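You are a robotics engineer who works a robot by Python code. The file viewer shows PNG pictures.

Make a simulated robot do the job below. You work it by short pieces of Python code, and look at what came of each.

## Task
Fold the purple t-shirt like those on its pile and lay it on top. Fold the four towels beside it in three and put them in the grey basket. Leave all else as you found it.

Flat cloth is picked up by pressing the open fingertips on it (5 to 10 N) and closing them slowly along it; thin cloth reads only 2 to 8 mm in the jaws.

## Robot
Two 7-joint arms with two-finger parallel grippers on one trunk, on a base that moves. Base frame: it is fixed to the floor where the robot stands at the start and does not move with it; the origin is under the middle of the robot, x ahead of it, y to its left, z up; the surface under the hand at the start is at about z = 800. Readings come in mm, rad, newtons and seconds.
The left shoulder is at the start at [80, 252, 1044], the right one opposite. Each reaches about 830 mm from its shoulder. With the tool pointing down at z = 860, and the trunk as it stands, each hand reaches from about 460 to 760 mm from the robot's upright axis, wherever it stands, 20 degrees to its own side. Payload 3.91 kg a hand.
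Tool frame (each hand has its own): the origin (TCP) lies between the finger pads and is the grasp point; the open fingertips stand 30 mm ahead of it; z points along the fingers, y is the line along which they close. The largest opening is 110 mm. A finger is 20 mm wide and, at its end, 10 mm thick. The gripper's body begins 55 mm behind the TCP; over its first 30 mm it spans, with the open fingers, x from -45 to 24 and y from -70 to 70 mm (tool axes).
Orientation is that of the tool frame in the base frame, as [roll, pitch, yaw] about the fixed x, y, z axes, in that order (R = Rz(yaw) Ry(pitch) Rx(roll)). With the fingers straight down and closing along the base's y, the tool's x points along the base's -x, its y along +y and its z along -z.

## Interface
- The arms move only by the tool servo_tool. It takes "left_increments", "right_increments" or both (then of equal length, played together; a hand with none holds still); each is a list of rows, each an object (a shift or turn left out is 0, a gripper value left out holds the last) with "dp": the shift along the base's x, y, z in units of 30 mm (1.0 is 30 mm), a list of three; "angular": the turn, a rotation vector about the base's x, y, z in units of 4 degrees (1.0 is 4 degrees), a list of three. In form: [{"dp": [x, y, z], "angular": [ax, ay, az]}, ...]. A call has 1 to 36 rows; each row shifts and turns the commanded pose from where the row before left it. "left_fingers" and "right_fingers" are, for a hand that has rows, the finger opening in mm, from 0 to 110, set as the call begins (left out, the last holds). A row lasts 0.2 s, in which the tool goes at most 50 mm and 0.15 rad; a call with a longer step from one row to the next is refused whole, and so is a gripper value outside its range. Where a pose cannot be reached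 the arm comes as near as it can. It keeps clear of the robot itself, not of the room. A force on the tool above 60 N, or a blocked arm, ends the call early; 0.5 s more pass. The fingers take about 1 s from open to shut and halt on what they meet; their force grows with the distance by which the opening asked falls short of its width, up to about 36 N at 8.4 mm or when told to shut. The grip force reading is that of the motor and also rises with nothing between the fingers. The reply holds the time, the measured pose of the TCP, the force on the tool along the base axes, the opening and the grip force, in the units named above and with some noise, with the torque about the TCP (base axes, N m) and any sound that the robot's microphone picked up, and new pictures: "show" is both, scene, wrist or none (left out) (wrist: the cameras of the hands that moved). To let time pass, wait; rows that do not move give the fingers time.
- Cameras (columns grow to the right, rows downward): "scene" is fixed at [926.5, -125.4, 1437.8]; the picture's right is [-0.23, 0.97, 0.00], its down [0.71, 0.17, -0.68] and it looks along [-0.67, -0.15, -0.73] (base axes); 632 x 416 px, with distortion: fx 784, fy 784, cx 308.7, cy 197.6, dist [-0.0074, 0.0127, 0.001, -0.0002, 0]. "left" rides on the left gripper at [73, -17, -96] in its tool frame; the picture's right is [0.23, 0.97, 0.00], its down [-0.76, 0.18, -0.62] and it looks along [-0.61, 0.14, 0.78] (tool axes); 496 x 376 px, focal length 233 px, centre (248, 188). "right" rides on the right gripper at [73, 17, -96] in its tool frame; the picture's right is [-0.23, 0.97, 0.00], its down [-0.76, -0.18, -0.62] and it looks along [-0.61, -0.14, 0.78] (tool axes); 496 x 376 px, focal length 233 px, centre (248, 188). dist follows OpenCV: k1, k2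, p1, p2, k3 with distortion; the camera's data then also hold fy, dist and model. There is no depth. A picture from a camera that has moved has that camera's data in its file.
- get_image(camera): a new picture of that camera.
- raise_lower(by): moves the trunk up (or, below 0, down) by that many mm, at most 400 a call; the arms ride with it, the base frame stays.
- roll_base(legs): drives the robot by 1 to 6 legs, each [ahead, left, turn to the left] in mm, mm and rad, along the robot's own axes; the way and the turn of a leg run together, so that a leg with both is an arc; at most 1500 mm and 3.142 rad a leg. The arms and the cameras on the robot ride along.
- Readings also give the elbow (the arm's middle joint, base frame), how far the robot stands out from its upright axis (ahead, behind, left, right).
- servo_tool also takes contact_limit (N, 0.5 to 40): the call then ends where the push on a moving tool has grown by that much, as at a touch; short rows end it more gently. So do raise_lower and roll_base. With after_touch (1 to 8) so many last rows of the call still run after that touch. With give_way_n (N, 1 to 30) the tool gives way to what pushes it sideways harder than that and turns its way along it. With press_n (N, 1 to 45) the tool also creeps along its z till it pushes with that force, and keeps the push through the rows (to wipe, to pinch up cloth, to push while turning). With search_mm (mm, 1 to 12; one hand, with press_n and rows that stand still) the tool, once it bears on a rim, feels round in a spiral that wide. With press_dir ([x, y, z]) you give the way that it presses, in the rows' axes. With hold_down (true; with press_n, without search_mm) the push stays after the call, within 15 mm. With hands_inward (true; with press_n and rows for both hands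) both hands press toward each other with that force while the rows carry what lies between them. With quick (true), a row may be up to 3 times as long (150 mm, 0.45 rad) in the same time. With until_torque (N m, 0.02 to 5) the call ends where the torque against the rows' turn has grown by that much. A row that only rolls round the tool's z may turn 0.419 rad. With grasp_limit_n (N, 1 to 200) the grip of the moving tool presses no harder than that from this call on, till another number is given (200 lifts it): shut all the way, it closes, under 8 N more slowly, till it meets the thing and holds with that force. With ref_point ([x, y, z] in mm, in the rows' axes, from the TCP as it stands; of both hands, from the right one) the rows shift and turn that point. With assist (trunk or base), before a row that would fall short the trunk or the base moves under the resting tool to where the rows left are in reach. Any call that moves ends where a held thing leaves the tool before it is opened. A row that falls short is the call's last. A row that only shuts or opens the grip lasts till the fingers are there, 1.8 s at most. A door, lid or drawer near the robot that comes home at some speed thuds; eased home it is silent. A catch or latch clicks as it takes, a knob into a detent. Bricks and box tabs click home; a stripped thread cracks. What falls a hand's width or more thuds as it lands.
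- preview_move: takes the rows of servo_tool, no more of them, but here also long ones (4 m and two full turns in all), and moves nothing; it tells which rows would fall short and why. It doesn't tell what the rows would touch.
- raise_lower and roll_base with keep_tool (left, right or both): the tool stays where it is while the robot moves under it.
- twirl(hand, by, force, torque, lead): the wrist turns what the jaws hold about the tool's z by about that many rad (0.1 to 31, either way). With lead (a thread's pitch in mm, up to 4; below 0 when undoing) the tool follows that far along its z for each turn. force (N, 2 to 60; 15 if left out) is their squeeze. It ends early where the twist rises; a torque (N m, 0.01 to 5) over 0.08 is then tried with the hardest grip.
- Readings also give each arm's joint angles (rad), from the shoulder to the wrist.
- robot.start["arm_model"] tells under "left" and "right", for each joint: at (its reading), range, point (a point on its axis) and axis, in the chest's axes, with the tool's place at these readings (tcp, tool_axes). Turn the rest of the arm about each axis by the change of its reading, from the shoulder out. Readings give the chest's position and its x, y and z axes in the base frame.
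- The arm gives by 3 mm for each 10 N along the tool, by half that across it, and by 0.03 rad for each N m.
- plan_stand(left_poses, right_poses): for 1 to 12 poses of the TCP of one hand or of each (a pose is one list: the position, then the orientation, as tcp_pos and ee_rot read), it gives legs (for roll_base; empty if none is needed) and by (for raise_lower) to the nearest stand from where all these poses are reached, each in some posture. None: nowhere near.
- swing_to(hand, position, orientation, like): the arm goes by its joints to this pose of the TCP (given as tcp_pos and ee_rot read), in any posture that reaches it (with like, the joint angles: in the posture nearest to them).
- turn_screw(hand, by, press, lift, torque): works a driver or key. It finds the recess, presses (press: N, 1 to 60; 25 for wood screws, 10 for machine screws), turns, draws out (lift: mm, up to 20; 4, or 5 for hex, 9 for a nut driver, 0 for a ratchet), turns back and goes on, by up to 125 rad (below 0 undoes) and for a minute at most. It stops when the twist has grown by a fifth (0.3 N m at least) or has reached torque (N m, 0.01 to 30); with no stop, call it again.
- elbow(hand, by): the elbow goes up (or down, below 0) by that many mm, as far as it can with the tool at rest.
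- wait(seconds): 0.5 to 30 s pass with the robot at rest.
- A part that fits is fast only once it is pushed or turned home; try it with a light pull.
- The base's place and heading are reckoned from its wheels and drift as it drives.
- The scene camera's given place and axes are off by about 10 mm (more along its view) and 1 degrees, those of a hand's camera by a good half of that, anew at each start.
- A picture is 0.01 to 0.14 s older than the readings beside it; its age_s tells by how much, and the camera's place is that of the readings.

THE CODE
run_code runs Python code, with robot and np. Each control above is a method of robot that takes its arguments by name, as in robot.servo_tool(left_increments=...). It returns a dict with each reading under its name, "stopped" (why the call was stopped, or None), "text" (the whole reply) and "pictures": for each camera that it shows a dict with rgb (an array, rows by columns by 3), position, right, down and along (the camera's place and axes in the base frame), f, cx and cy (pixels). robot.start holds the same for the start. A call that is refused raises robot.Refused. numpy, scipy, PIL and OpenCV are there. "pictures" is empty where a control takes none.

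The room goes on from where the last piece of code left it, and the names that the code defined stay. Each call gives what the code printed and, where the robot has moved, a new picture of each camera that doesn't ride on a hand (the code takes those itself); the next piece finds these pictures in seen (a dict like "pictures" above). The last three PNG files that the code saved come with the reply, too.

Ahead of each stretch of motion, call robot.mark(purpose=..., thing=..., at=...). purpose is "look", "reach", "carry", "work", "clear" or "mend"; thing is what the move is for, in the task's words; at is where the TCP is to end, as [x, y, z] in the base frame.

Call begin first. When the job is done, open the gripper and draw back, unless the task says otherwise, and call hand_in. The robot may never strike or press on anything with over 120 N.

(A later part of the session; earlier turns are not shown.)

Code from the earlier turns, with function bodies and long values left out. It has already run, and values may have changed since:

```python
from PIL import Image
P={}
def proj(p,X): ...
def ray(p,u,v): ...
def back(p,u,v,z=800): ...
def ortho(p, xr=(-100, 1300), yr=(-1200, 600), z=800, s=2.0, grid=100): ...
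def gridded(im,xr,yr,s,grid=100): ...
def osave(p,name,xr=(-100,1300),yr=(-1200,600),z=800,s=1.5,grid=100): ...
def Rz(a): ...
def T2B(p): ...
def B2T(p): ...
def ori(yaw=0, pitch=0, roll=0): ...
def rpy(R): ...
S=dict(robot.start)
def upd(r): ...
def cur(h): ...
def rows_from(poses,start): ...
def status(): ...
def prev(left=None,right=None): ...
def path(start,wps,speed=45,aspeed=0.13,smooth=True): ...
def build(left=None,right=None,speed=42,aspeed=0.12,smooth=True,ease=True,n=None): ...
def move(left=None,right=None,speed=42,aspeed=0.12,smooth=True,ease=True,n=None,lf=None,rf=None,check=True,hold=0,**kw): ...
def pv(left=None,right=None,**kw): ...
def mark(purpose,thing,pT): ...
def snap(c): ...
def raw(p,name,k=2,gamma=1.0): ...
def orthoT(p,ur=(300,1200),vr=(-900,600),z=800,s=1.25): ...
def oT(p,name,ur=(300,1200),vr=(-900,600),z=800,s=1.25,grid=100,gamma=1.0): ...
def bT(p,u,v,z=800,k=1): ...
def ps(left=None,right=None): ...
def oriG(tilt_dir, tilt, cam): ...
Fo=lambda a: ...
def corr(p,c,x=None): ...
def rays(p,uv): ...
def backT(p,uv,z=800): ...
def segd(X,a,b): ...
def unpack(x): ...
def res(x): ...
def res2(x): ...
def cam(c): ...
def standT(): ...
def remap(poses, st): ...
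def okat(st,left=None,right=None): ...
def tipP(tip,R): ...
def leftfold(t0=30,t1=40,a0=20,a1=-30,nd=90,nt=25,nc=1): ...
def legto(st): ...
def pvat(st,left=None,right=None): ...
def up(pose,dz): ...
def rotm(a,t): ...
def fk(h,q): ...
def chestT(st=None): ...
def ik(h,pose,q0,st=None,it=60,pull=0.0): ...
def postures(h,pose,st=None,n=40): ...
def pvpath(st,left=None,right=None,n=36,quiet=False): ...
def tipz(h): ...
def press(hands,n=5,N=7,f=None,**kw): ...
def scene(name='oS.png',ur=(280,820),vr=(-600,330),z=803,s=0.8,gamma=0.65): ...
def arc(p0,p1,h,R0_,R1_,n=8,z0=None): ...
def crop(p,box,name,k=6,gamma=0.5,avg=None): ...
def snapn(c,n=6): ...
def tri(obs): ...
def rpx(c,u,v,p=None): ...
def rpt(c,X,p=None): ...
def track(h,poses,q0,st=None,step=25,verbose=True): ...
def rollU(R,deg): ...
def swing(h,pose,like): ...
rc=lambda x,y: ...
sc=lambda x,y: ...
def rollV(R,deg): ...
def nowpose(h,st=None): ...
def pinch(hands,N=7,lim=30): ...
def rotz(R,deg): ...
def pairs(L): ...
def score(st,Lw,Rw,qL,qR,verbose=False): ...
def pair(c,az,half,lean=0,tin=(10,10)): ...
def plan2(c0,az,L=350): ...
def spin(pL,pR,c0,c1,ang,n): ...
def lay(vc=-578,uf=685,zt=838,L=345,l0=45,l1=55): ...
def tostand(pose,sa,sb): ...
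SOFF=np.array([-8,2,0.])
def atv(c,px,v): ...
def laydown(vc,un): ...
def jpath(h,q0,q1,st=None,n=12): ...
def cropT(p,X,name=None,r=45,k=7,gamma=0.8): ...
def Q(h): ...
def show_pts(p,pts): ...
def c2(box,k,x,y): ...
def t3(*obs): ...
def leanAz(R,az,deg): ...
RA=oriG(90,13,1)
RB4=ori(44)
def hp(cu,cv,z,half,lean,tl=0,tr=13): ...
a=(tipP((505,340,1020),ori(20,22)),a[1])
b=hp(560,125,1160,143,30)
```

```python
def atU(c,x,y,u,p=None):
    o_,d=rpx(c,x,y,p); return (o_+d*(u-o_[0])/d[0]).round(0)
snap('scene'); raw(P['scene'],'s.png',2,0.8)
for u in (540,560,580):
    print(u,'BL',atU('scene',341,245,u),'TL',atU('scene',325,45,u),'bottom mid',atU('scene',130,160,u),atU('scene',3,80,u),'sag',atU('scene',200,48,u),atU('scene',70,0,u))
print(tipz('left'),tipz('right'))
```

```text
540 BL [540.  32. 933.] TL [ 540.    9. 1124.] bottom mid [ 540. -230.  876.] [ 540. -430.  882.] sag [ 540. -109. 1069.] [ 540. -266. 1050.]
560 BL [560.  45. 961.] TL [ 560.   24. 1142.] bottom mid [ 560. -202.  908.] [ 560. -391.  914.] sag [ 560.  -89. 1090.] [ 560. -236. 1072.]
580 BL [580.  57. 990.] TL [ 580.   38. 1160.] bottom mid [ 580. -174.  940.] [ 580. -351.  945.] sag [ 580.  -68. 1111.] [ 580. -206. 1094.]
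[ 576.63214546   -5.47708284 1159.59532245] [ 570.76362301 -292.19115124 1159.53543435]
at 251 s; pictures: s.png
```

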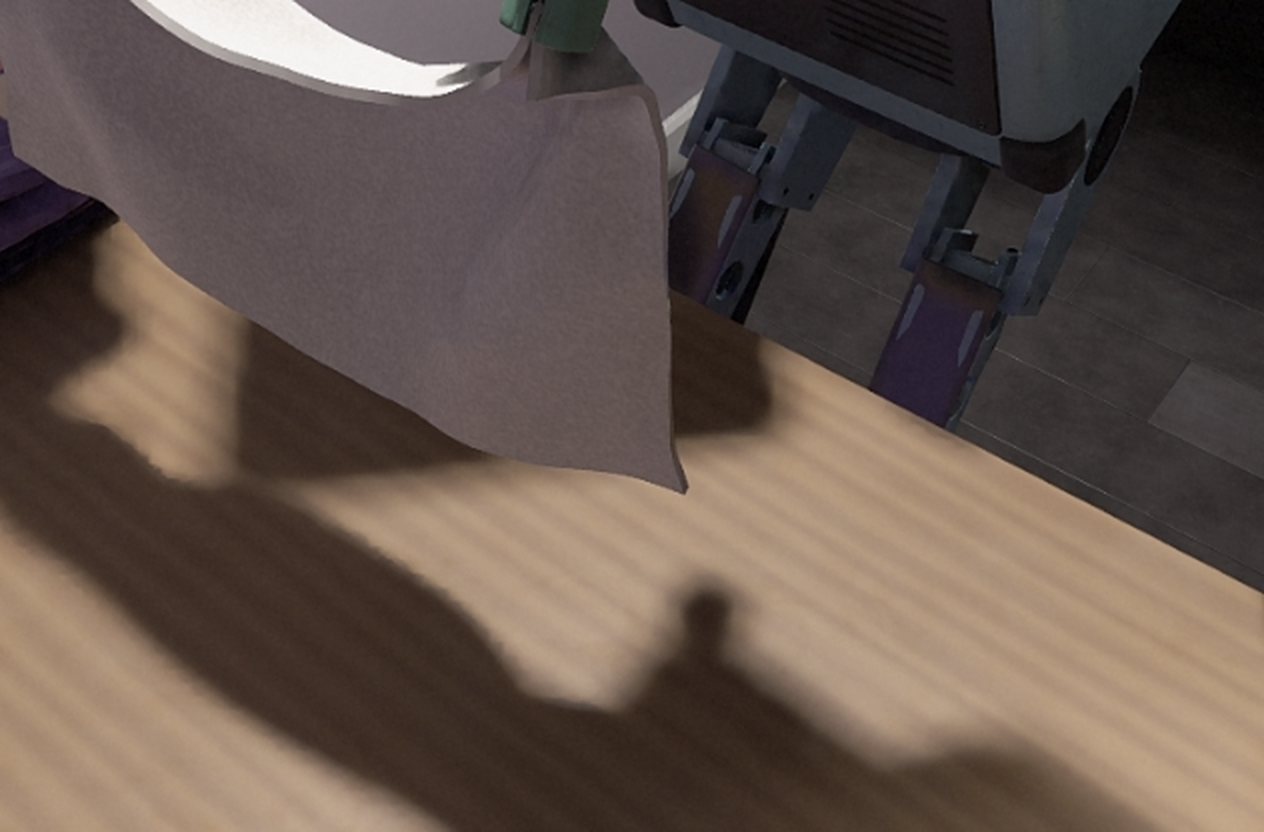

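```python
def ez(a): return np.array([np.cos(np.radians(a)),np.sin(np.radians(a)),0.])
def layP(c,psi,half,leanL,farL,leanR,tinR,dyL=0):
    c=np.asarray(c,float)
    Lo=leanAz(leanAz(ori(psi-90+dyL),psi-90,leanL),psi,farL)
    Ro=leanAz(leanAz(ori(psi-180),psi,tinR),psi-90,leanR)
    return tipP(c+half*ez(psi),Lo),tipP(c-half*ez(psi),Ro)
K=[layP((610,-80,1130),58,147,28,8,20,8),
   layP((640,0,1075),25,150,24,20,10,0,10),
   layP((640,-5,1030),14,151,22,24,8,0,15),
   layP((628,-90,950),8,151,20,24,10,0,15),
   layP((615,-190,875),3,151,17,24,10,0,15),
   layP((606,-260,832),1,151,14,24,8,0,15),
   layP((602,-300,816),0,151,12,24,5,0,15)]
Lw=[k[0] for k in K]; Rw=[k[1] for k in K]
track('left',[nowpose('left')]+Lw,Q('left')); track('right',[nowpose('right')]+Rw,Q('right'))
pvpath(None,Lw,Rw);
```

```text
[ 2.42  0.67 -1.32  2.08 -1.57  1.77 -1.74] err 0 elb [ 428.  286. 1257.] wr [ 467.   -6. 1350.]
  [ 2.27  0.77 -1.34  1.77 -1.65  1.54 -2.72] err 0 elb [ 424.  314. 1210.] wr [ 586.   76. 1322.]
  [ 2.83  0.78 -2.33  1.66 -1.52  0.84 -3.  ] err 149 elb [ 363.  323. 1307.] wr [ 627.  166. 1273.]
  [ 2.66  0.82 -2.17  1.69 -1.75  0.83 -3.  ] err 164 elb [ 381.  328. 1275.] wr [ 629.  147. 1243.]
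  [ 2.5   0.56 -2.17  1.56 -1.76  0.73 -3.  ] err 153 elb [ 444.  258. 1262.] wr [ 667.   60. 1183.]
  [ 2.3   0.17 -2.17  1.3  -1.71  0.67 -3.  ] err 101 elb [ 498.  134. 1215.] wr [ 684.  -83. 1099.]
  [ 2.17 -0.08 -2.16  1.06 -1.7   0.71 -3.  ] err 93 elb [ 502.   52. 1171.] wr [ 680. -171. 1053.]
  [ 2.1  -0.21 -2.16  0.9  -1.7   0.75 -3.  ] err 102 elb [ 494.   11. 1148.] wr [ 675. -213. 1037.]
  [ 2.66  0.84 -1.6   2.14 -1.41  1.36 -0.28] err 0 elb [ 369. -629. 1285.] wr [ 464. -342. 1346.]
  [ 2.74  0.38 -1.68  1.99 -1.28  1.52  0.52] err 0 elb [ 417. -498. 1348.] wr [ 453. -191. 1335.]
  [ 2.64 -0.12 -1.75  1.5  -1.02  1.55  1.07] err 0 elb [ 443. -332. 1326.] wr [ 488.  -29. 1292.]
  [ 2.59 -0.18 -1.81  1.49 -1.01  1.45  1.29] err 0 elb [ 448. -312. 1308.] wr [ 486.  -12. 1248.]
  [ 2.55 -0.06 -1.96  1.8  -1.12  1.27  1.5 ] err 0 elb [ 465. -354. 1296.] wr [ 473.  -73. 1167.]
  [ 2.5   0.09 -2.16  2.06 -1.32  1.07  1.69] err 0 elb [ 478. -406. 1278.] wr [ 462. -160. 1092.]
  [ 2.47  0.22 -2.33  2.21 -1.53  0.94  1.77] err 0 elb [ 479. -454. 1263.] wr [ 455. -232. 1050.]
  [ 2.46  0.35 -2.43  2.28 -1.67  0.87  1.79] err 0 elb [ 472. -496. 1256.] wr [ 451. -281. 1035.]
left wp rows [ 9 15 18 24 30 34 36]
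right wp rows [ 9 18 21 26 31 34 36]
left hand would fall short: row 12, 13, 14, 15, 16, 17, 18 (row 12: joint 7 at its end (1 is at the shoulder); short by 6.0 mm and 0.017 rad; another posture of the arm reaches the last pose; with assist the robot looks for a place from which the rows are in reach)
at 251 s; pictures: scene
```

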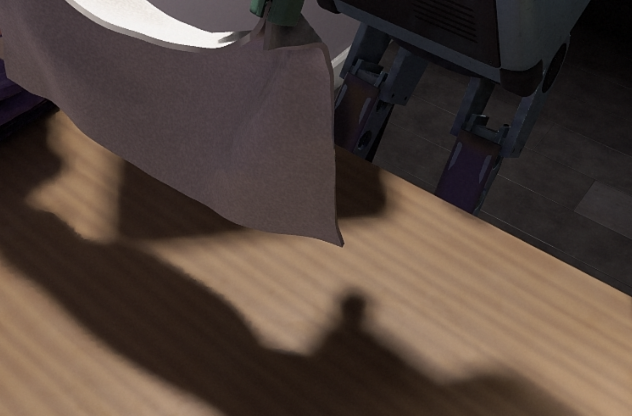

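```python
K=[layP((610,-80,1130),58,147,26,8,20,8,14),
   layP((640,0,1075),25,150,20,20,10,0,42),
   layP((640,-5,1030),14,151,18,24,8,0,50),
   layP((628,-90,950),8,151,18,24,10,0,48),
   layP((615,-190,875),3,151,16,24,10,0,44),
   layP((606,-260,832),1,151,14,24,8,0,40),
   layP((602,-300,816),0,151,12,24,5,0,38)]
Lw=[k[0] for k in K]; Rw=[k[1] for k in K]
track('left',[nowpose('left')]+Lw,Q('left'))
pvpath(None,Lw,Rw);
```

```text
[ 2.42  0.67 -1.32  2.08 -1.57  1.77 -1.74] err 0 elb [ 428.  286. 1257.] wr [ 467.   -6. 1350.]
  [ 2.27  0.75 -1.34  1.74 -1.64  1.58 -2.48] err 0 elb [ 427.  308. 1212.] wr [ 591.   72. 1326.]
  [ 2.15  0.67 -1.38  1.43 -1.7   1.4  -2.84] err 0 elb [ 449.  287. 1182.] wr [ 680.  102. 1269.]
  [ 2.08  0.63 -1.4   1.44 -1.75  1.29 -2.84] err 0 elb [ 459.  275. 1160.] wr [ 687.   77. 1221.]
  [ 1.96  0.45 -1.47  1.42 -1.87  1.16 -2.8 ] err 0 elb [ 485.  222. 1125.] wr [ 684.  -13. 1141.]
  [ 1.88  0.16 -1.56  1.22 -1.97  1.08 -2.81] err 0 elb [ 502.  128. 1092.] wr [ 677. -126. 1068.]
  [ 1.82 -0.09 -1.61  0.96 -2.    1.03 -2.9 ] err 0 elb [ 495.   45. 1073.] wr [ 669. -206. 1027.]
  [ 1.8  -0.28 -1.63  0.7  -1.98  1.   -3.  ] err 0 elb [ 476.  -17. 1069.] wr [ 665. -254. 1013.]
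left wp rows [ 7 12 15 21 28 33 36]
right wp rows [ 9 18 21 26 31 34 36]
every row is in reach
at 251 s; pictures: scene
```

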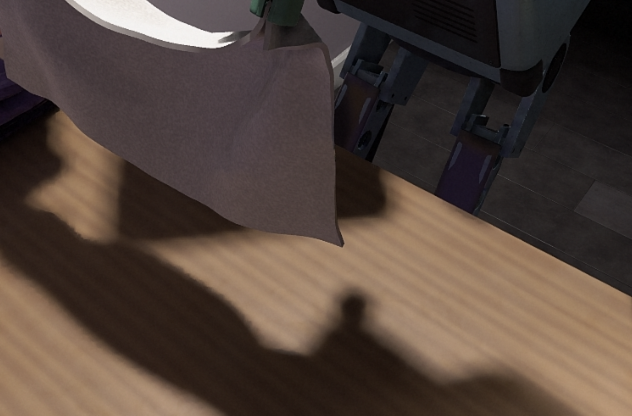

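```python
mark('carry','white towel',Lw[-1][0])
move(Lw[:3],Rw[:3],speed=32)
status()
snap('scene'); raw(P['scene'],'s.png',2,0.8)
snapn('left',2); snapn('right',2); raw(P['left'],'l.png',2,0.9); raw(P['right'],'r.png',2,0.8)
```

```text
right hand would fall short: row 7, 8, 9, 10, 11 (row 7: the arm would meet the robot's body; short by 20.0 mm and 0.087 rad; the last pose is in reach with the trunk moved by 50.0 mm; with assist the robot looks for a place from which the rows are in reach)
Traceback (most recent call last):
  File "code113", line 3, in <module>
    move(Lw[:3],Rw[:3],speed=32)
    ~~~~^^^^^^^^^^^^^^^^^^^^^^^^
  File "code5", line 42, in move
    if check!='warn': raise RuntimeError('not in reach')
                      ^^^^^^^^^^^^^^^^^^^^^^^^^^^^^^^^^^
RuntimeError: not in reach
at 251 s; pictures: scene
```

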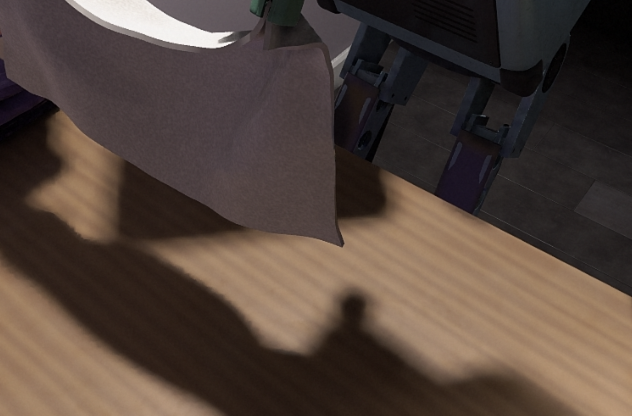

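```python
def chk(left=None,right=None,speed=42,aspeed=0.12,**kw):
    rows=build(left,right,speed,aspeed,**kw); return robot.preview_move(**{k:v[:36] for k,v in rows.items()})['text']
for cv,cu,lr in((-20,650,8),(-30,650,8),(-20,650,0),(-40,650,8)):
    K=[layP((615,-90,1125),58,147,26,8,16,8,14),
       layP((cu,cv,1070),25,150,20,20,lr,0,42),
       layP((cu,cv-5,1028),14,151,18,24,lr,0,50),
       layP((635,-105,945),8,151,18,24,10,0,48),
       layP((618,-195,872),3,151,16,24,10,0,44),
       layP((606,-258,832),1,151,14,24,8,0,40),
       layP((600,-295,816),0,151,12,24,5,0,40)]
    Lw=[k[0] for k in K]; Rw=[k[1] for k in K]
    print(cv,cu,lr,chk(Lw[:3],Rw[:3],32),'|',chk(Lw,Rw,36))
```

```text
-20 650 8 every row is in reach | every row is in reach
-30 650 8 every row is in reach | every row is in reach
-20 650 0 every row is in reach | every row is in reach
-40 650 8 every row is in reach | every row is in reach
at 251 s; pictures: scene
```

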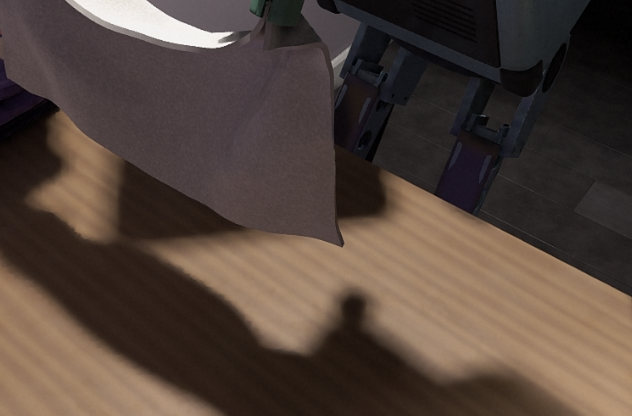

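```python
cv,cu,lr=-20,650,4
K=[layP((615,-90,1125),58,147,26,8,16,8,14),
   layP((cu,cv,1075),25,150,20,20,lr,0,42),
   layP((cu,cv-5,1040),14,151,18,24,lr,0,50),
   layP((635,-105,950),8,151,18,24,10,0,48),
   layP((618,-195,874),3,151,16,24,10,0,44),
   layP((606,-258,832),1,151,14,24,8,0,40),
   layP((600,-295,816),0,151,12,24,5,0,40)]
Lw=[k[0] for k in K]; Rw=[k[1] for k in K]
mark('carry','white towel',Lw[-1][0])
move(Lw[:3],Rw[:3],speed=32)
status()
snap('scene'); raw(P['scene'],'s.png',2,0.8)
snapn('left',2); snapn('right',2); raw(P['left'],'l.png',2,0.9); raw(P['right'],'r.png',2,0.8)
```

```text
t 254.4 stopped None base [43.1, -180.5, -0.409] trunk [-405.0, 109.0] out [700.0, 290.0, 480.0, 310.0]
left T [ 783.1   17.7 1066.7] F [-0.1  0.3  0. ] w 3.8 g 36.1 q [2.084, 0.559, -1.384, 1.365, -1.761, 1.311, -2.845] elb [ 470.  254. 1164.]
right T [ 502.8  -59.6 1069.3] F [-0.3  0.3  0.1] w 3.8 g 36.5 q [2.553, -0.065, -1.759, 1.569, -1.056, 1.443, 1.285] elb [ 461. -350. 1303.]
at 255 s; pictures: scene, s.png, l.png, r.png
```

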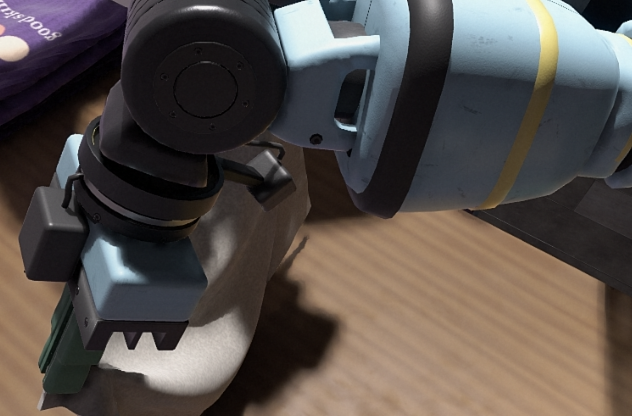

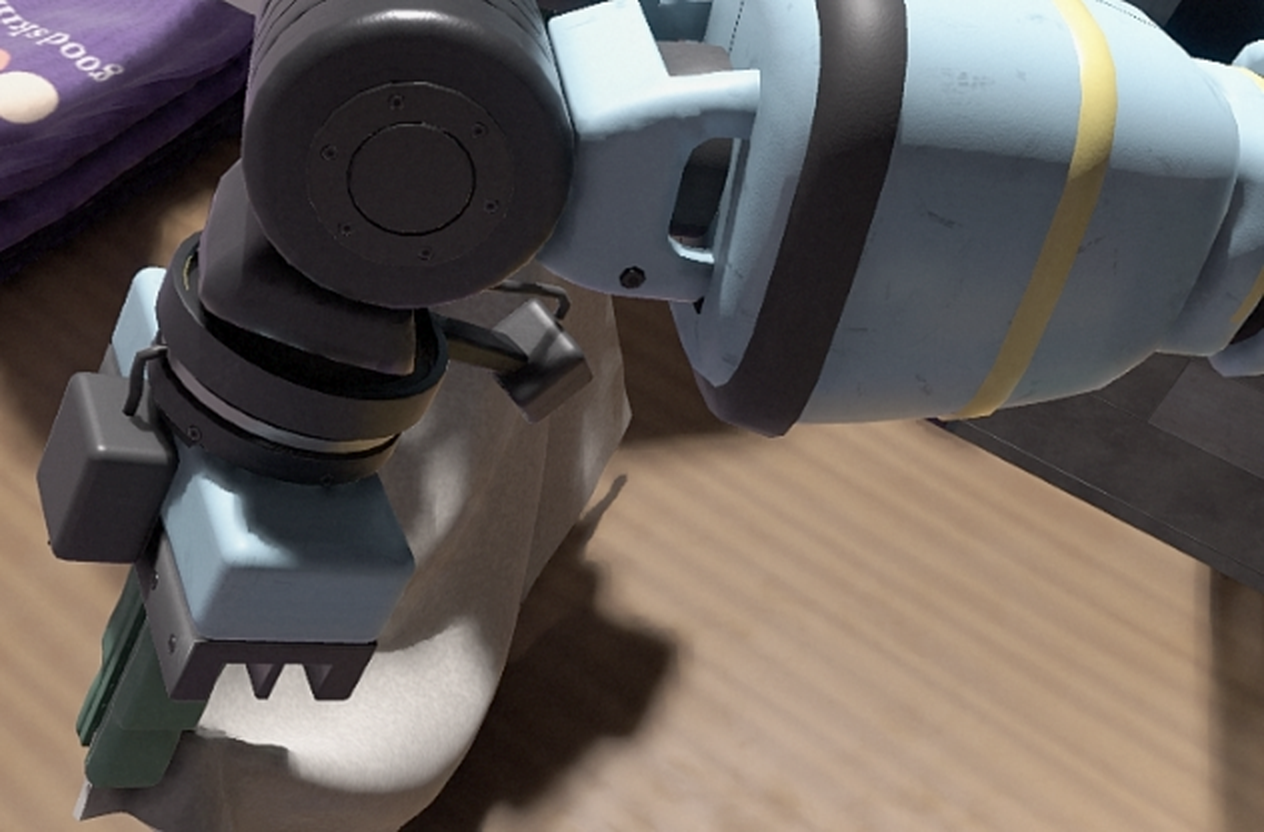

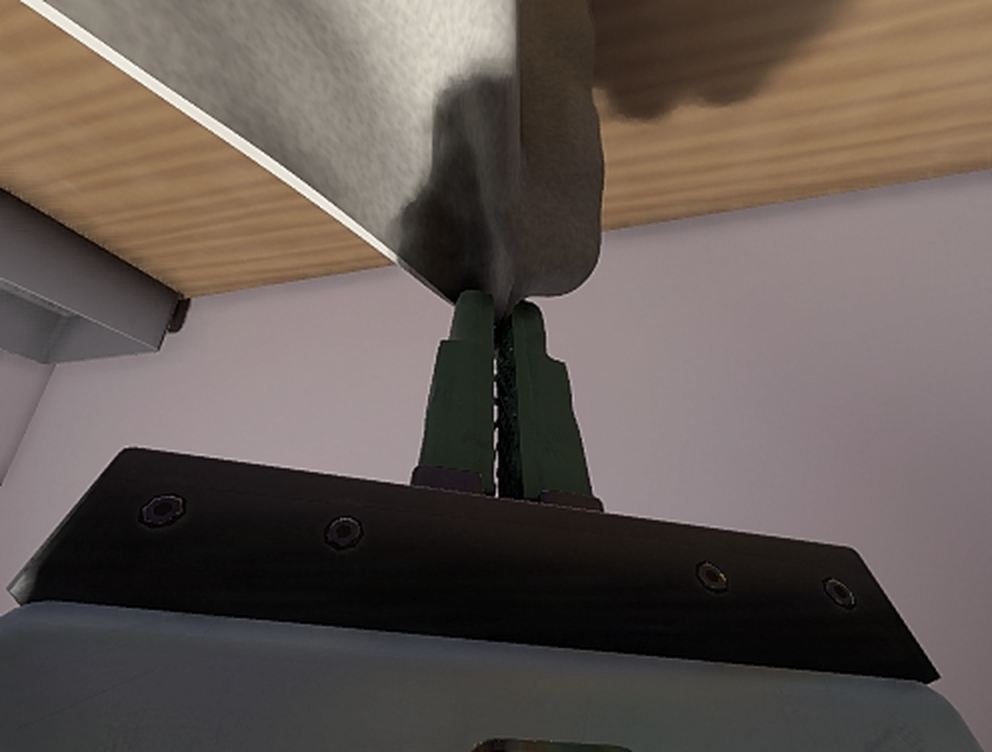

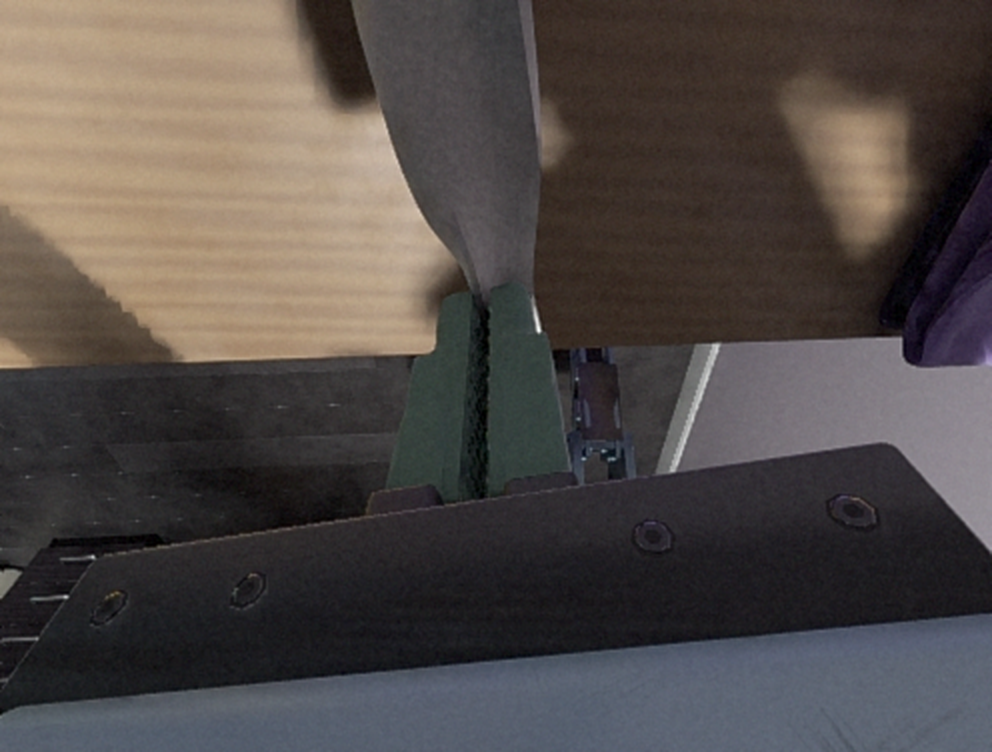

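```python
K2=[layP((646,-45,1000),12,151,18,24,6,0,50),
   layP((635,-115,935),8,151,18,24,10,0,48),
   layP((618,-195,870),3,151,16,24,10,0,44),
   layP((606,-256,832),1,151,14,24,8,0,40),
   layP((600,-293,817),0,151,12,24,5,0,40)]
move([k[0] for k in K2],[k[1] for k in K2],speed=30)
status()
snapn('scene',3); raw(P['scene'],'s.png',2,0.8)
snapn('left',2); snapn('right',2); raw(P['left'],'l.png',2,0.9); raw(P['right'],'r.png',2,0.8)
```

```text
t 261.1 stopped None base [43.1, -180.5, -0.409] trunk [-405.0, 109.0] out [660.0, 290.0, 320.0, 450.0]
left T [ 738.8 -286.7  843.6] F [0.5 0.  1.5] w 3.8 g 36.4 q [1.803, -0.239, -1.634, 0.761, -1.993, 1.018, -2.936] elb [ 481.   -5. 1068.]
right T [ 448.7 -289.8  847. ] F [-0.4  0.2  0. ] w 3.8 g 35.5 q [2.332, 0.445, -2.271, 2.283, -1.719, 1.059, 1.784] elb [ 474. -523. 1214.]
at 261 s; pictures: scene, s.png, l.png, r.png
```

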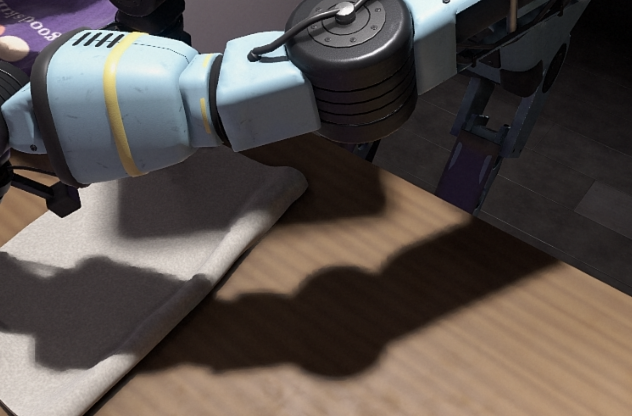

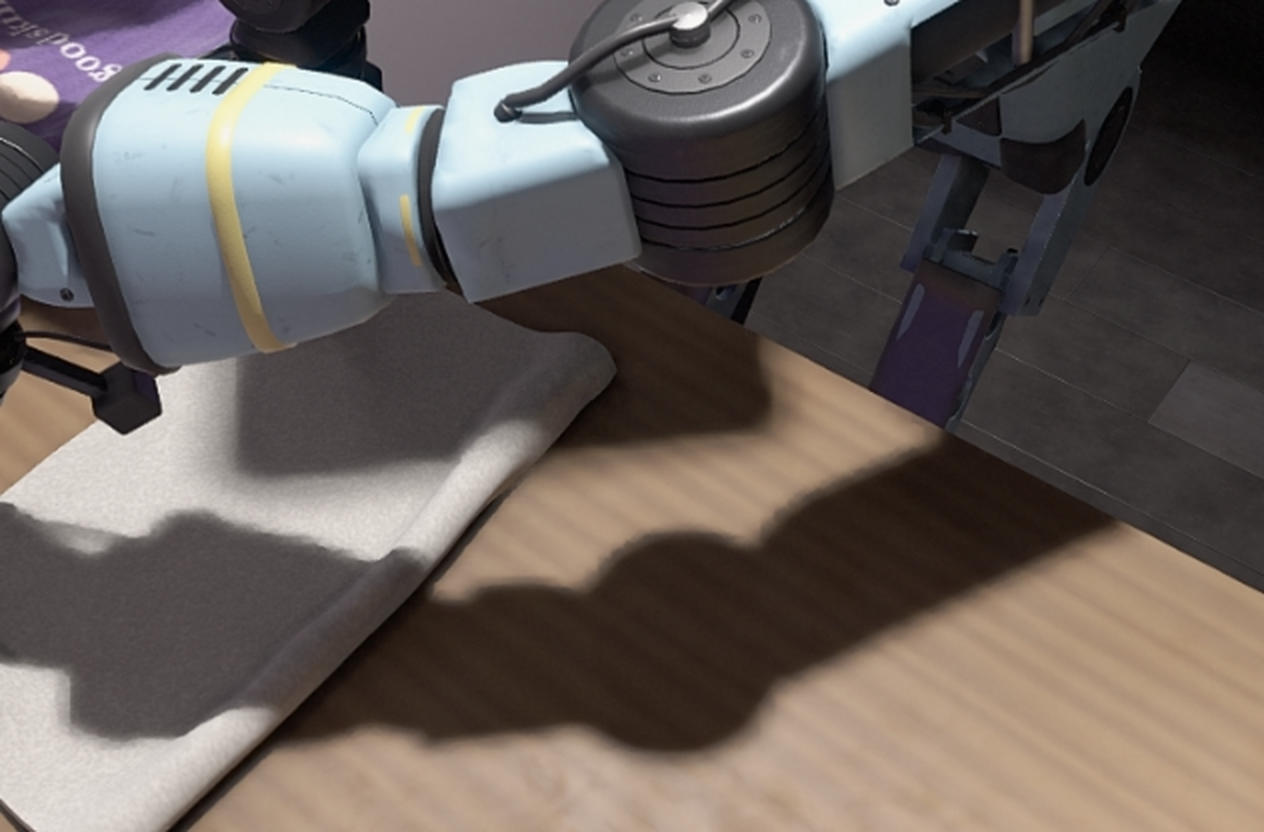

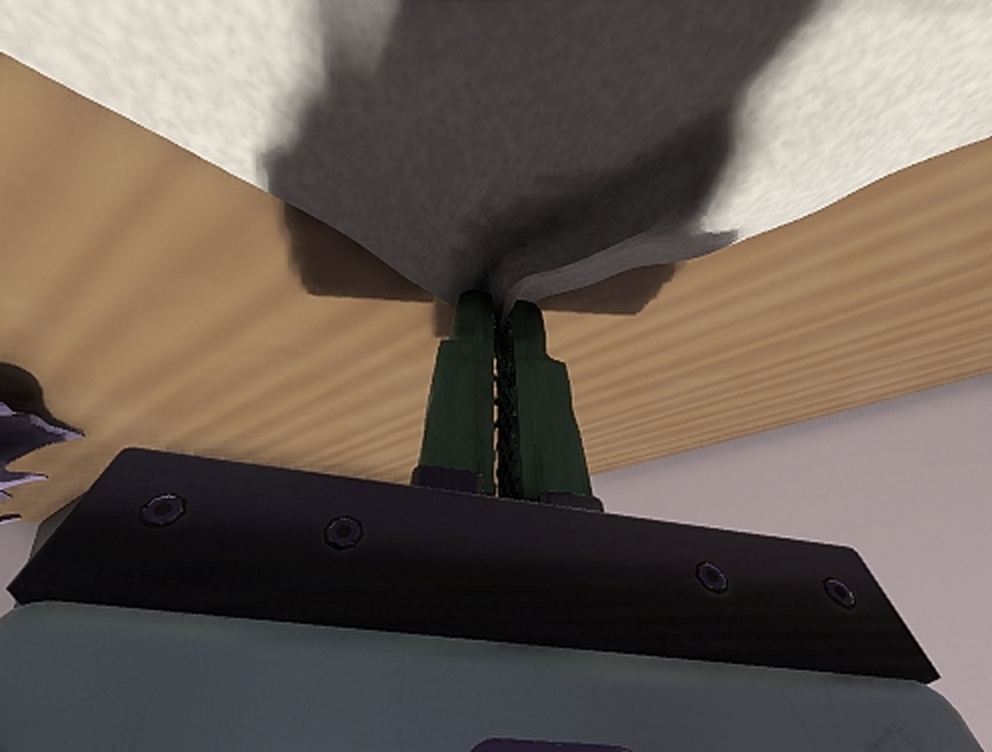

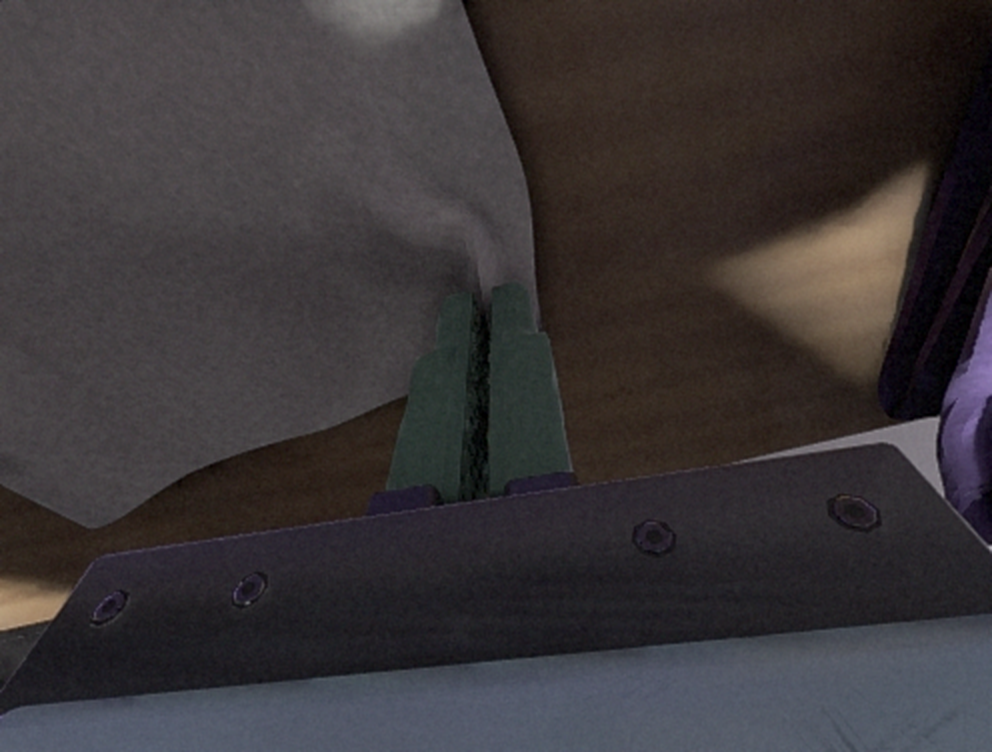

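```python
K3=[layP((612,-235,880),4,151,16,24,8,0,44),
    layP((635,-115,1000),10,151,18,24,8,0,48),
    layP((655,-20,1110),18,151,18,22,4,0,48)]
print(chk([k[0] for k in K3],[k[1] for k in K3],36))
K4=[layP((652,-60,1068),16,151,18,24,6,0,48),
   layP((640,-135,985),13,151,18,24,10,0,46),
   layP((622,-215,895),11,151,16,24,10,0,40),
   layP((606,-280,838),10,151,14,24,8,0,36),
   layP((598,-316,817),9,151,12,24,5,0,34)]
pvpath(None,[k[0] for k in K3+K4],[k[1] for k in K3+K4]);
track('right',[nowpose('right')]+[k[1] for k in K3+K4],Q('right'));
```

```text
every row is in reach
left wp rows [ 4 11 17 20 25 30 34 36]
right wp rows [ 4 11 17 20 25 30 34 36]
every row is in reach
  [ 2.33  0.44 -2.27  2.28 -1.72  1.06  1.79] err 0 elb [ 475. -523. 1214.] wr [ 448. -272. 1036.]
  [ 2.43  0.32 -2.11  2.2  -1.46  1.17  1.67] err 0 elb [ 476. -481. 1254.] wr [ 459. -215. 1098.]
  [ 2.56  0.11 -1.84  1.87 -1.13  1.39  1.44] err 0 elb [ 465. -408. 1302.] wr [ 481. -111. 1218.]
  [ 2.63 -0.05 -1.66  1.46 -1.    1.6   1.15] err 0 elb [ 448. -355. 1324.] wr [ 507.  -52. 1329.]
  [ 2.6   0.04 -1.73  1.64 -1.04  1.52  1.23] err 0 elb [ 457. -384. 1316.] wr [ 501.  -80. 1287.]
  [ 2.54  0.16 -1.88  1.92 -1.18  1.39  1.39] err 0 elb [ 468. -425. 1296.] wr [ 484. -132. 1202.]
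  [ 2.45  0.31 -2.08  2.17 -1.43  1.23  1.52] err 0 elb [ 475. -477. 1260.] wr [ 467. -206. 1112.]
  [ 2.38  0.47 -2.25  2.3  -1.67  1.12  1.57] err 0 elb [ 467. -531. 1229.] wr [ 452. -276. 1056.]
  [ 2.36  0.61 -2.34  2.35 -1.79  1.06  1.54] err 0 elb [ 449. -573. 1214.] wr [ 446. -321. 1036.]
at 261 s; pictures: scene
```

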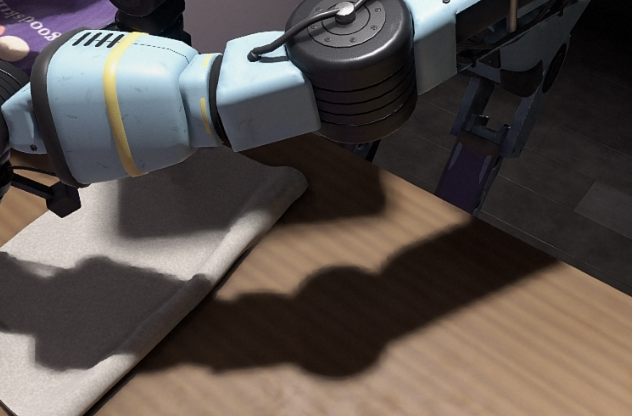

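```python
mark('mend','white towel',K3[-1][0][0])
move([k[0] for k in K3],[k[1] for k in K3],speed=36)
status()
snap('scene'); raw(P['scene'],'s.png',2,0.8)
snapn('left',2); snapn('right',2); raw(P['left'],'l.png',2,0.9); raw(P['right'],'r.png',2,0.8)
```

```text
t 264.6 stopped None base [43.1, -180.5, -0.409] trunk [-405.0, 109.0] out [700.0, 290.0, 470.0, 310.0]
left T [ 785.6   32.2 1136.1] F [ 0.1 -0.1 -0.3] w 3.8 g 35.9 q [2.213, 0.522, -1.367, 1.248, -1.679, 1.433, -2.885] elb [ 470.  243. 1202.]
right T [ 511.   -64.6 1140.5] F [-0.4  0.5 -0.2] w 3.8 g 36.2 q [2.611, -0.047, -1.651, 1.447, -1.002, 1.609, 1.15] elb [ 450. -356. 1321.]
at 265 s; pictures: scene, s.png, l.png, r.png
```

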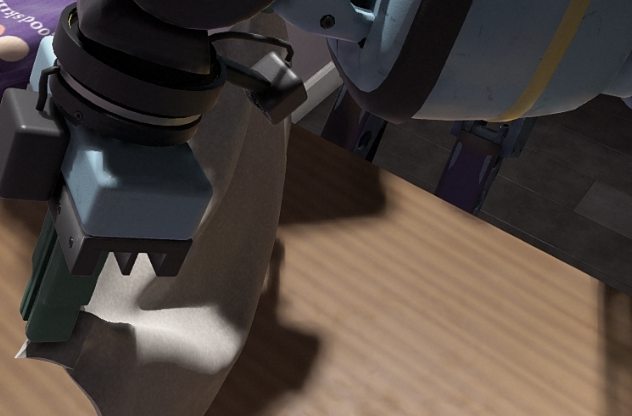

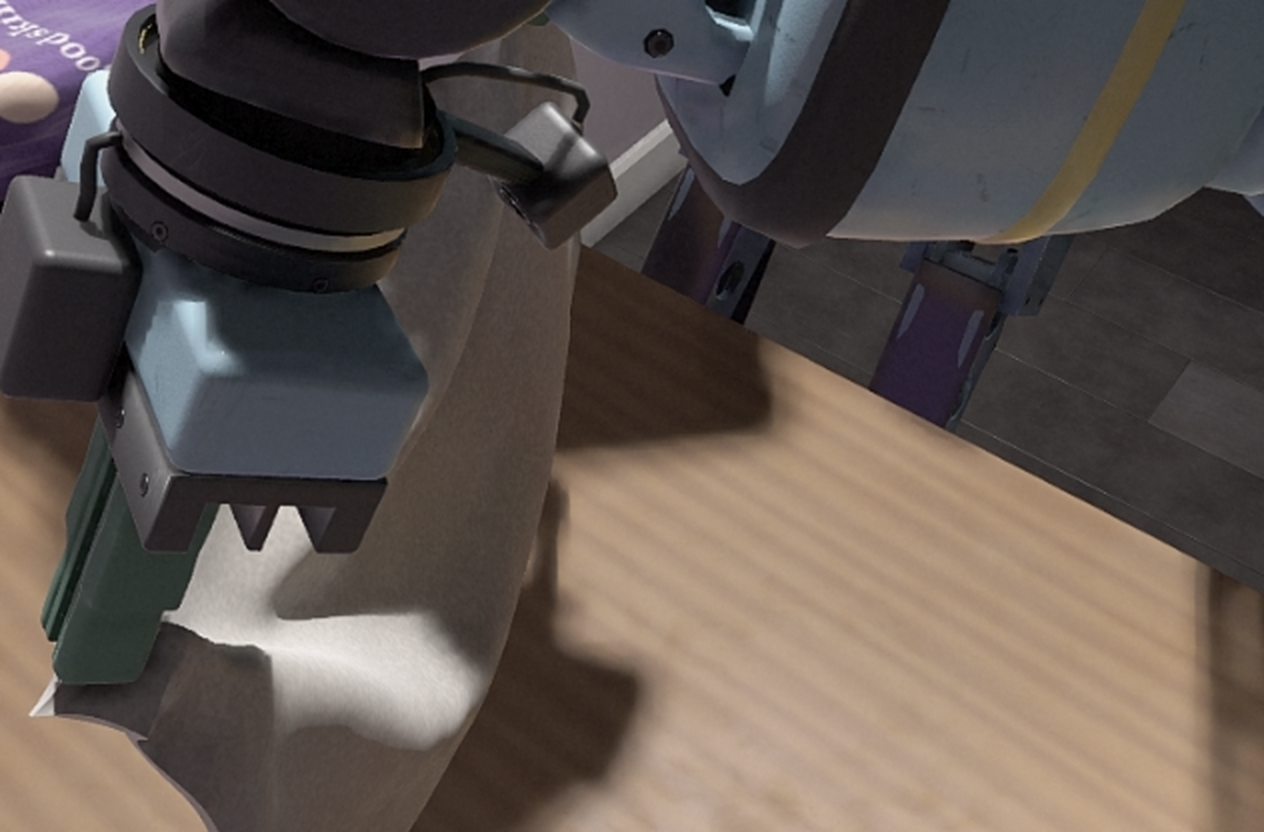

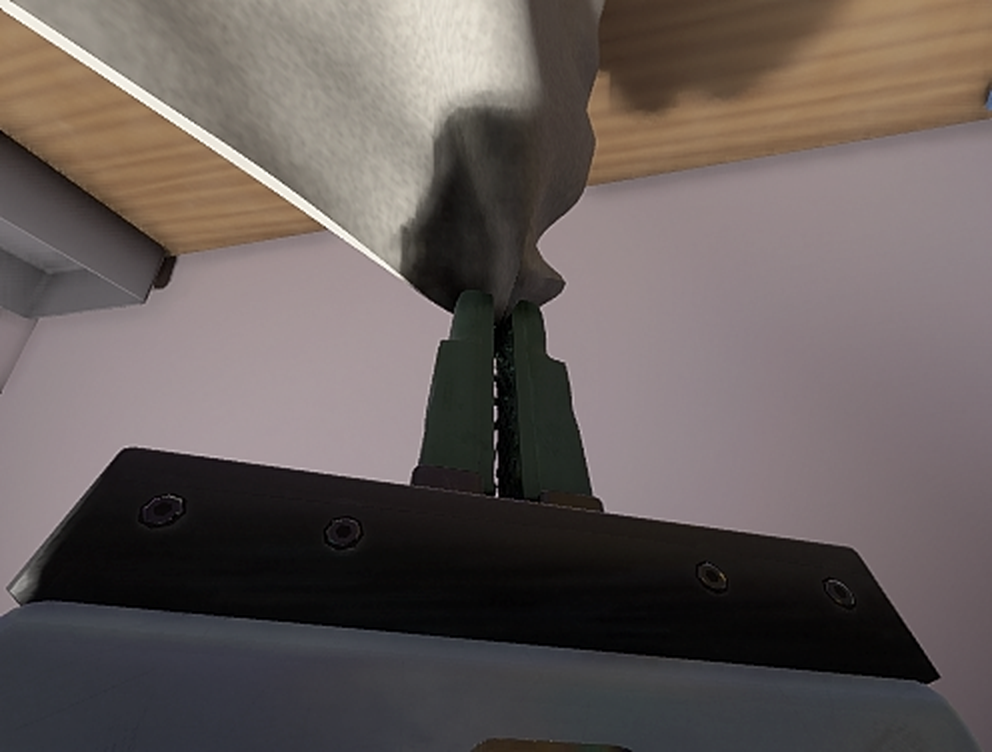

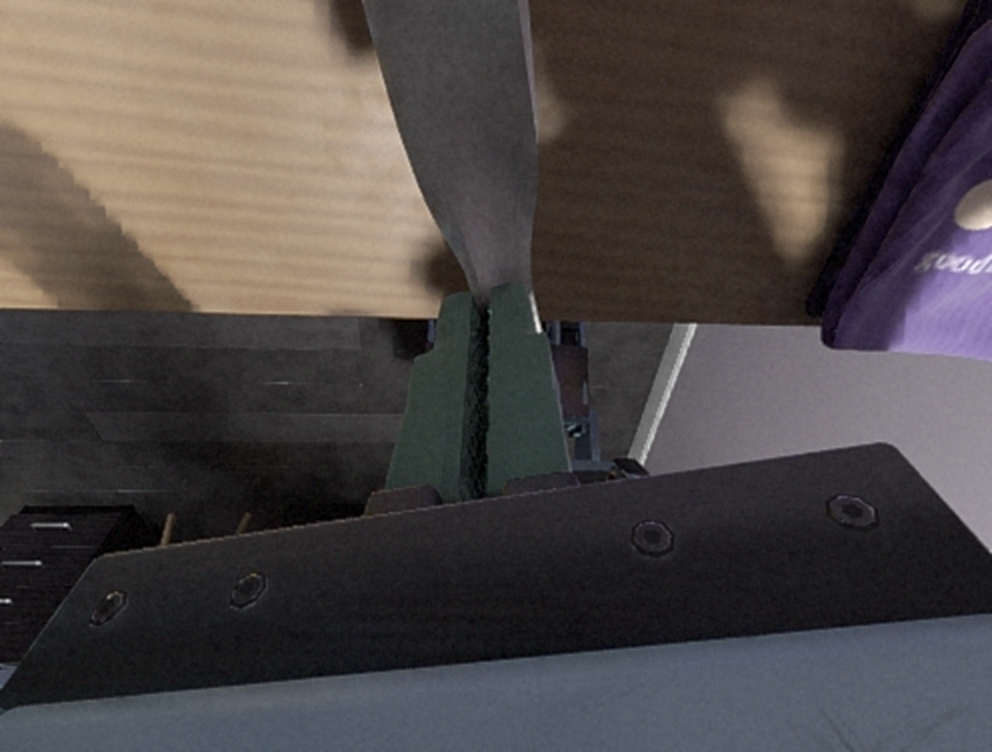

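```python
from PIL import ImageDraw
def pj(c,X,p=None):
    p=p or cam(c); return np.array(proj(p,T2B(np.asarray(X,float)-(SOFF if c=='scene' else 0)))).ravel()[:2]
def over(c,lines,name,k=2,gamma=0.7,p=None):
    p=p or cam(c); a=(255*(p['rgb']/255.)**gamma).astype('uint8'); im=Image.fromarray(a).resize((int(a.shape[1]*k),int(a.shape[0]*k)),Image.LANCZOS); d=ImageDraw.Draw(im)
    for col,L in lines:
        q=[tuple((pj(c,X,p)+0.5)*k) for X in L]
        if len(q)>1: d.line(q,fill=col,width=1)
        for x,y in q: d.ellipse([x-2,y-2,x+2,y+2],outline=col)
    im.save(name)
snap('scene')
a=tipz('right'); b=tipz('left'); e=(b-a)/np.linalg.norm(b-a); a=a-20*e; b=b+30*e
over('scene',[(col,[np.r_[(a+(b-a)*s)[:2],z] for s in np.linspace(0,1,5)]) for col,z in(('red',1110),('yellow',980),('cyan',850),('lime',802))],'s.png',gamma=0.55)
print(S['time_s'])
```

```text
264.6
at 267 s; pictures: s.png
```

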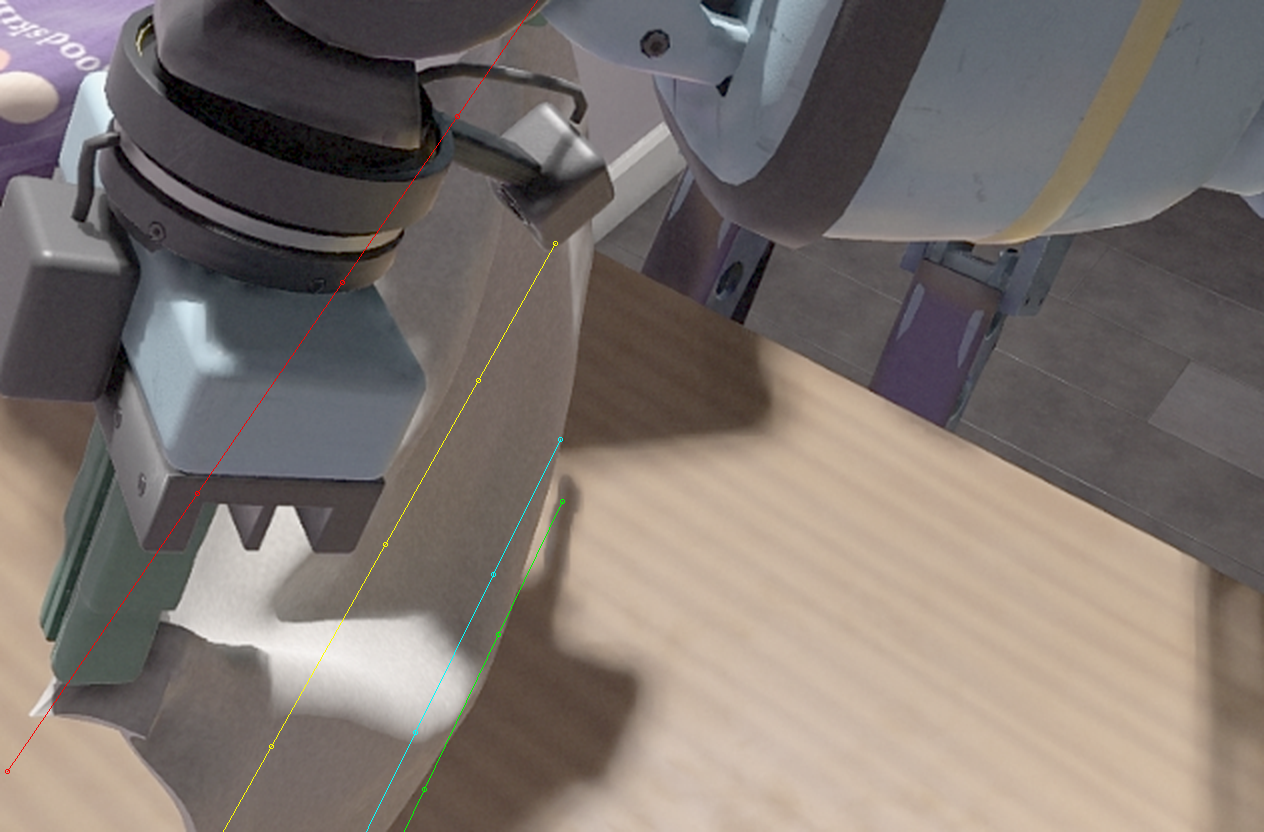

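```python
cs=cam('scene')
for xy in [(617,375),(520,480),(420,585),(290,715),(170,832),(0,800),(30,832),(0,495),(95,425),(470,300)]:
    print(xy,(bT(cs,*xy,z=808,k=2)+SOFF).round(0))
snap('scene'); crop(P['scene'],(150,60,350,416),'s.png',k=3,gamma=0.5)
```

```text
(617, 375) [ 407. -101.  808.]
(520, 480) [499. -96. 808.]
(420, 585) [580. -92. 808.]
(290, 715) [671. -90. 808.]
(170, 832) [744. -89. 808.]
(0, 800) [ 779. -160.  808.]
(30, 832) [ 781. -137.  808.]
(0, 495) [ 669. -301.  808.]
(95, 425) [ 608. -301.  808.]
(470, 300) [ 411. -205.  808.]
at 267 s; pictures: s.png
```

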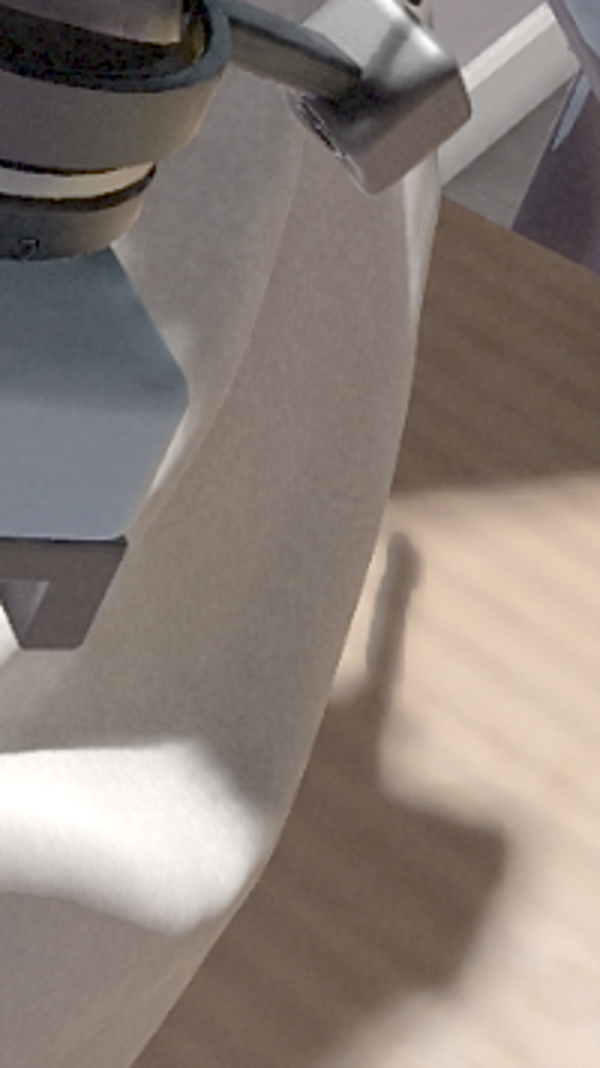

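```python
def rowsP(h,poses): return rows_from([(T2B(p),R) for p,R in poses],cur(h))
```

```text
at 267 s; pictures: none, as the robot has not moved
```

```python
seq=[(655,-20,1085,18,48),(655,-22,1060,18,48),(649,-85,1040,15,47),(639,-150,1003,13,45),(630,-195,958,12,42),(620,-232,913,11,40),(611,-264,873,10,38),(604,-290,843,10,36),(600,-307,826,9,35),(598,-316,818,9,34)]
K4=[layP((u,v,z),psi,151,18-0.6*i,23,4+4*np.sin(np.pi*i/9),0,dy) for i,(u,v,z,psi,dy) in enumerate(seq)]
rl=rowsP('left',[k[0] for k in K4]); rr=rowsP('right',[k[1] for k in K4])
t=robot.preview_move(left_increments=rl,right_increments=rr)['text']; print(t)
assert 'fall short' not in t
mark('mend','white towel',K4[-1][0][0])
upd(robot.servo_tool(left_increments=rl,right_increments=rr,quick=True)); status()
snapn('scene',3); raw(P['scene'],'s.png',2,0.7)
snapn('right',2); raw(P['right'],'r.png',2,0.7)
```

```text
every row is in reach
t 270.0 stopped None base [43.1, -180.5, -0.409] trunk [-405.0, 109.0] out [660.0, 290.0, 320.0, 530.0]
left T [ 734.8 -287.2  845.5] F [0.3 0.3 0. ] w 3.8 g 36.0 q [1.819, -0.265, -1.658, 0.75, -2.004, 1.061, -2.864] elb [ 479.  -13. 1072.]
right T [ 448.5 -338.5  847.8] F [-0.3  0.5  0.2] w 3.8 g 36.0 q [2.257, 0.702, -2.22, 2.354, -1.822, 1.166, 1.496] elb [ 439. -598. 1184.]
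at 270 s; pictures: scene, s.png, r.png
```

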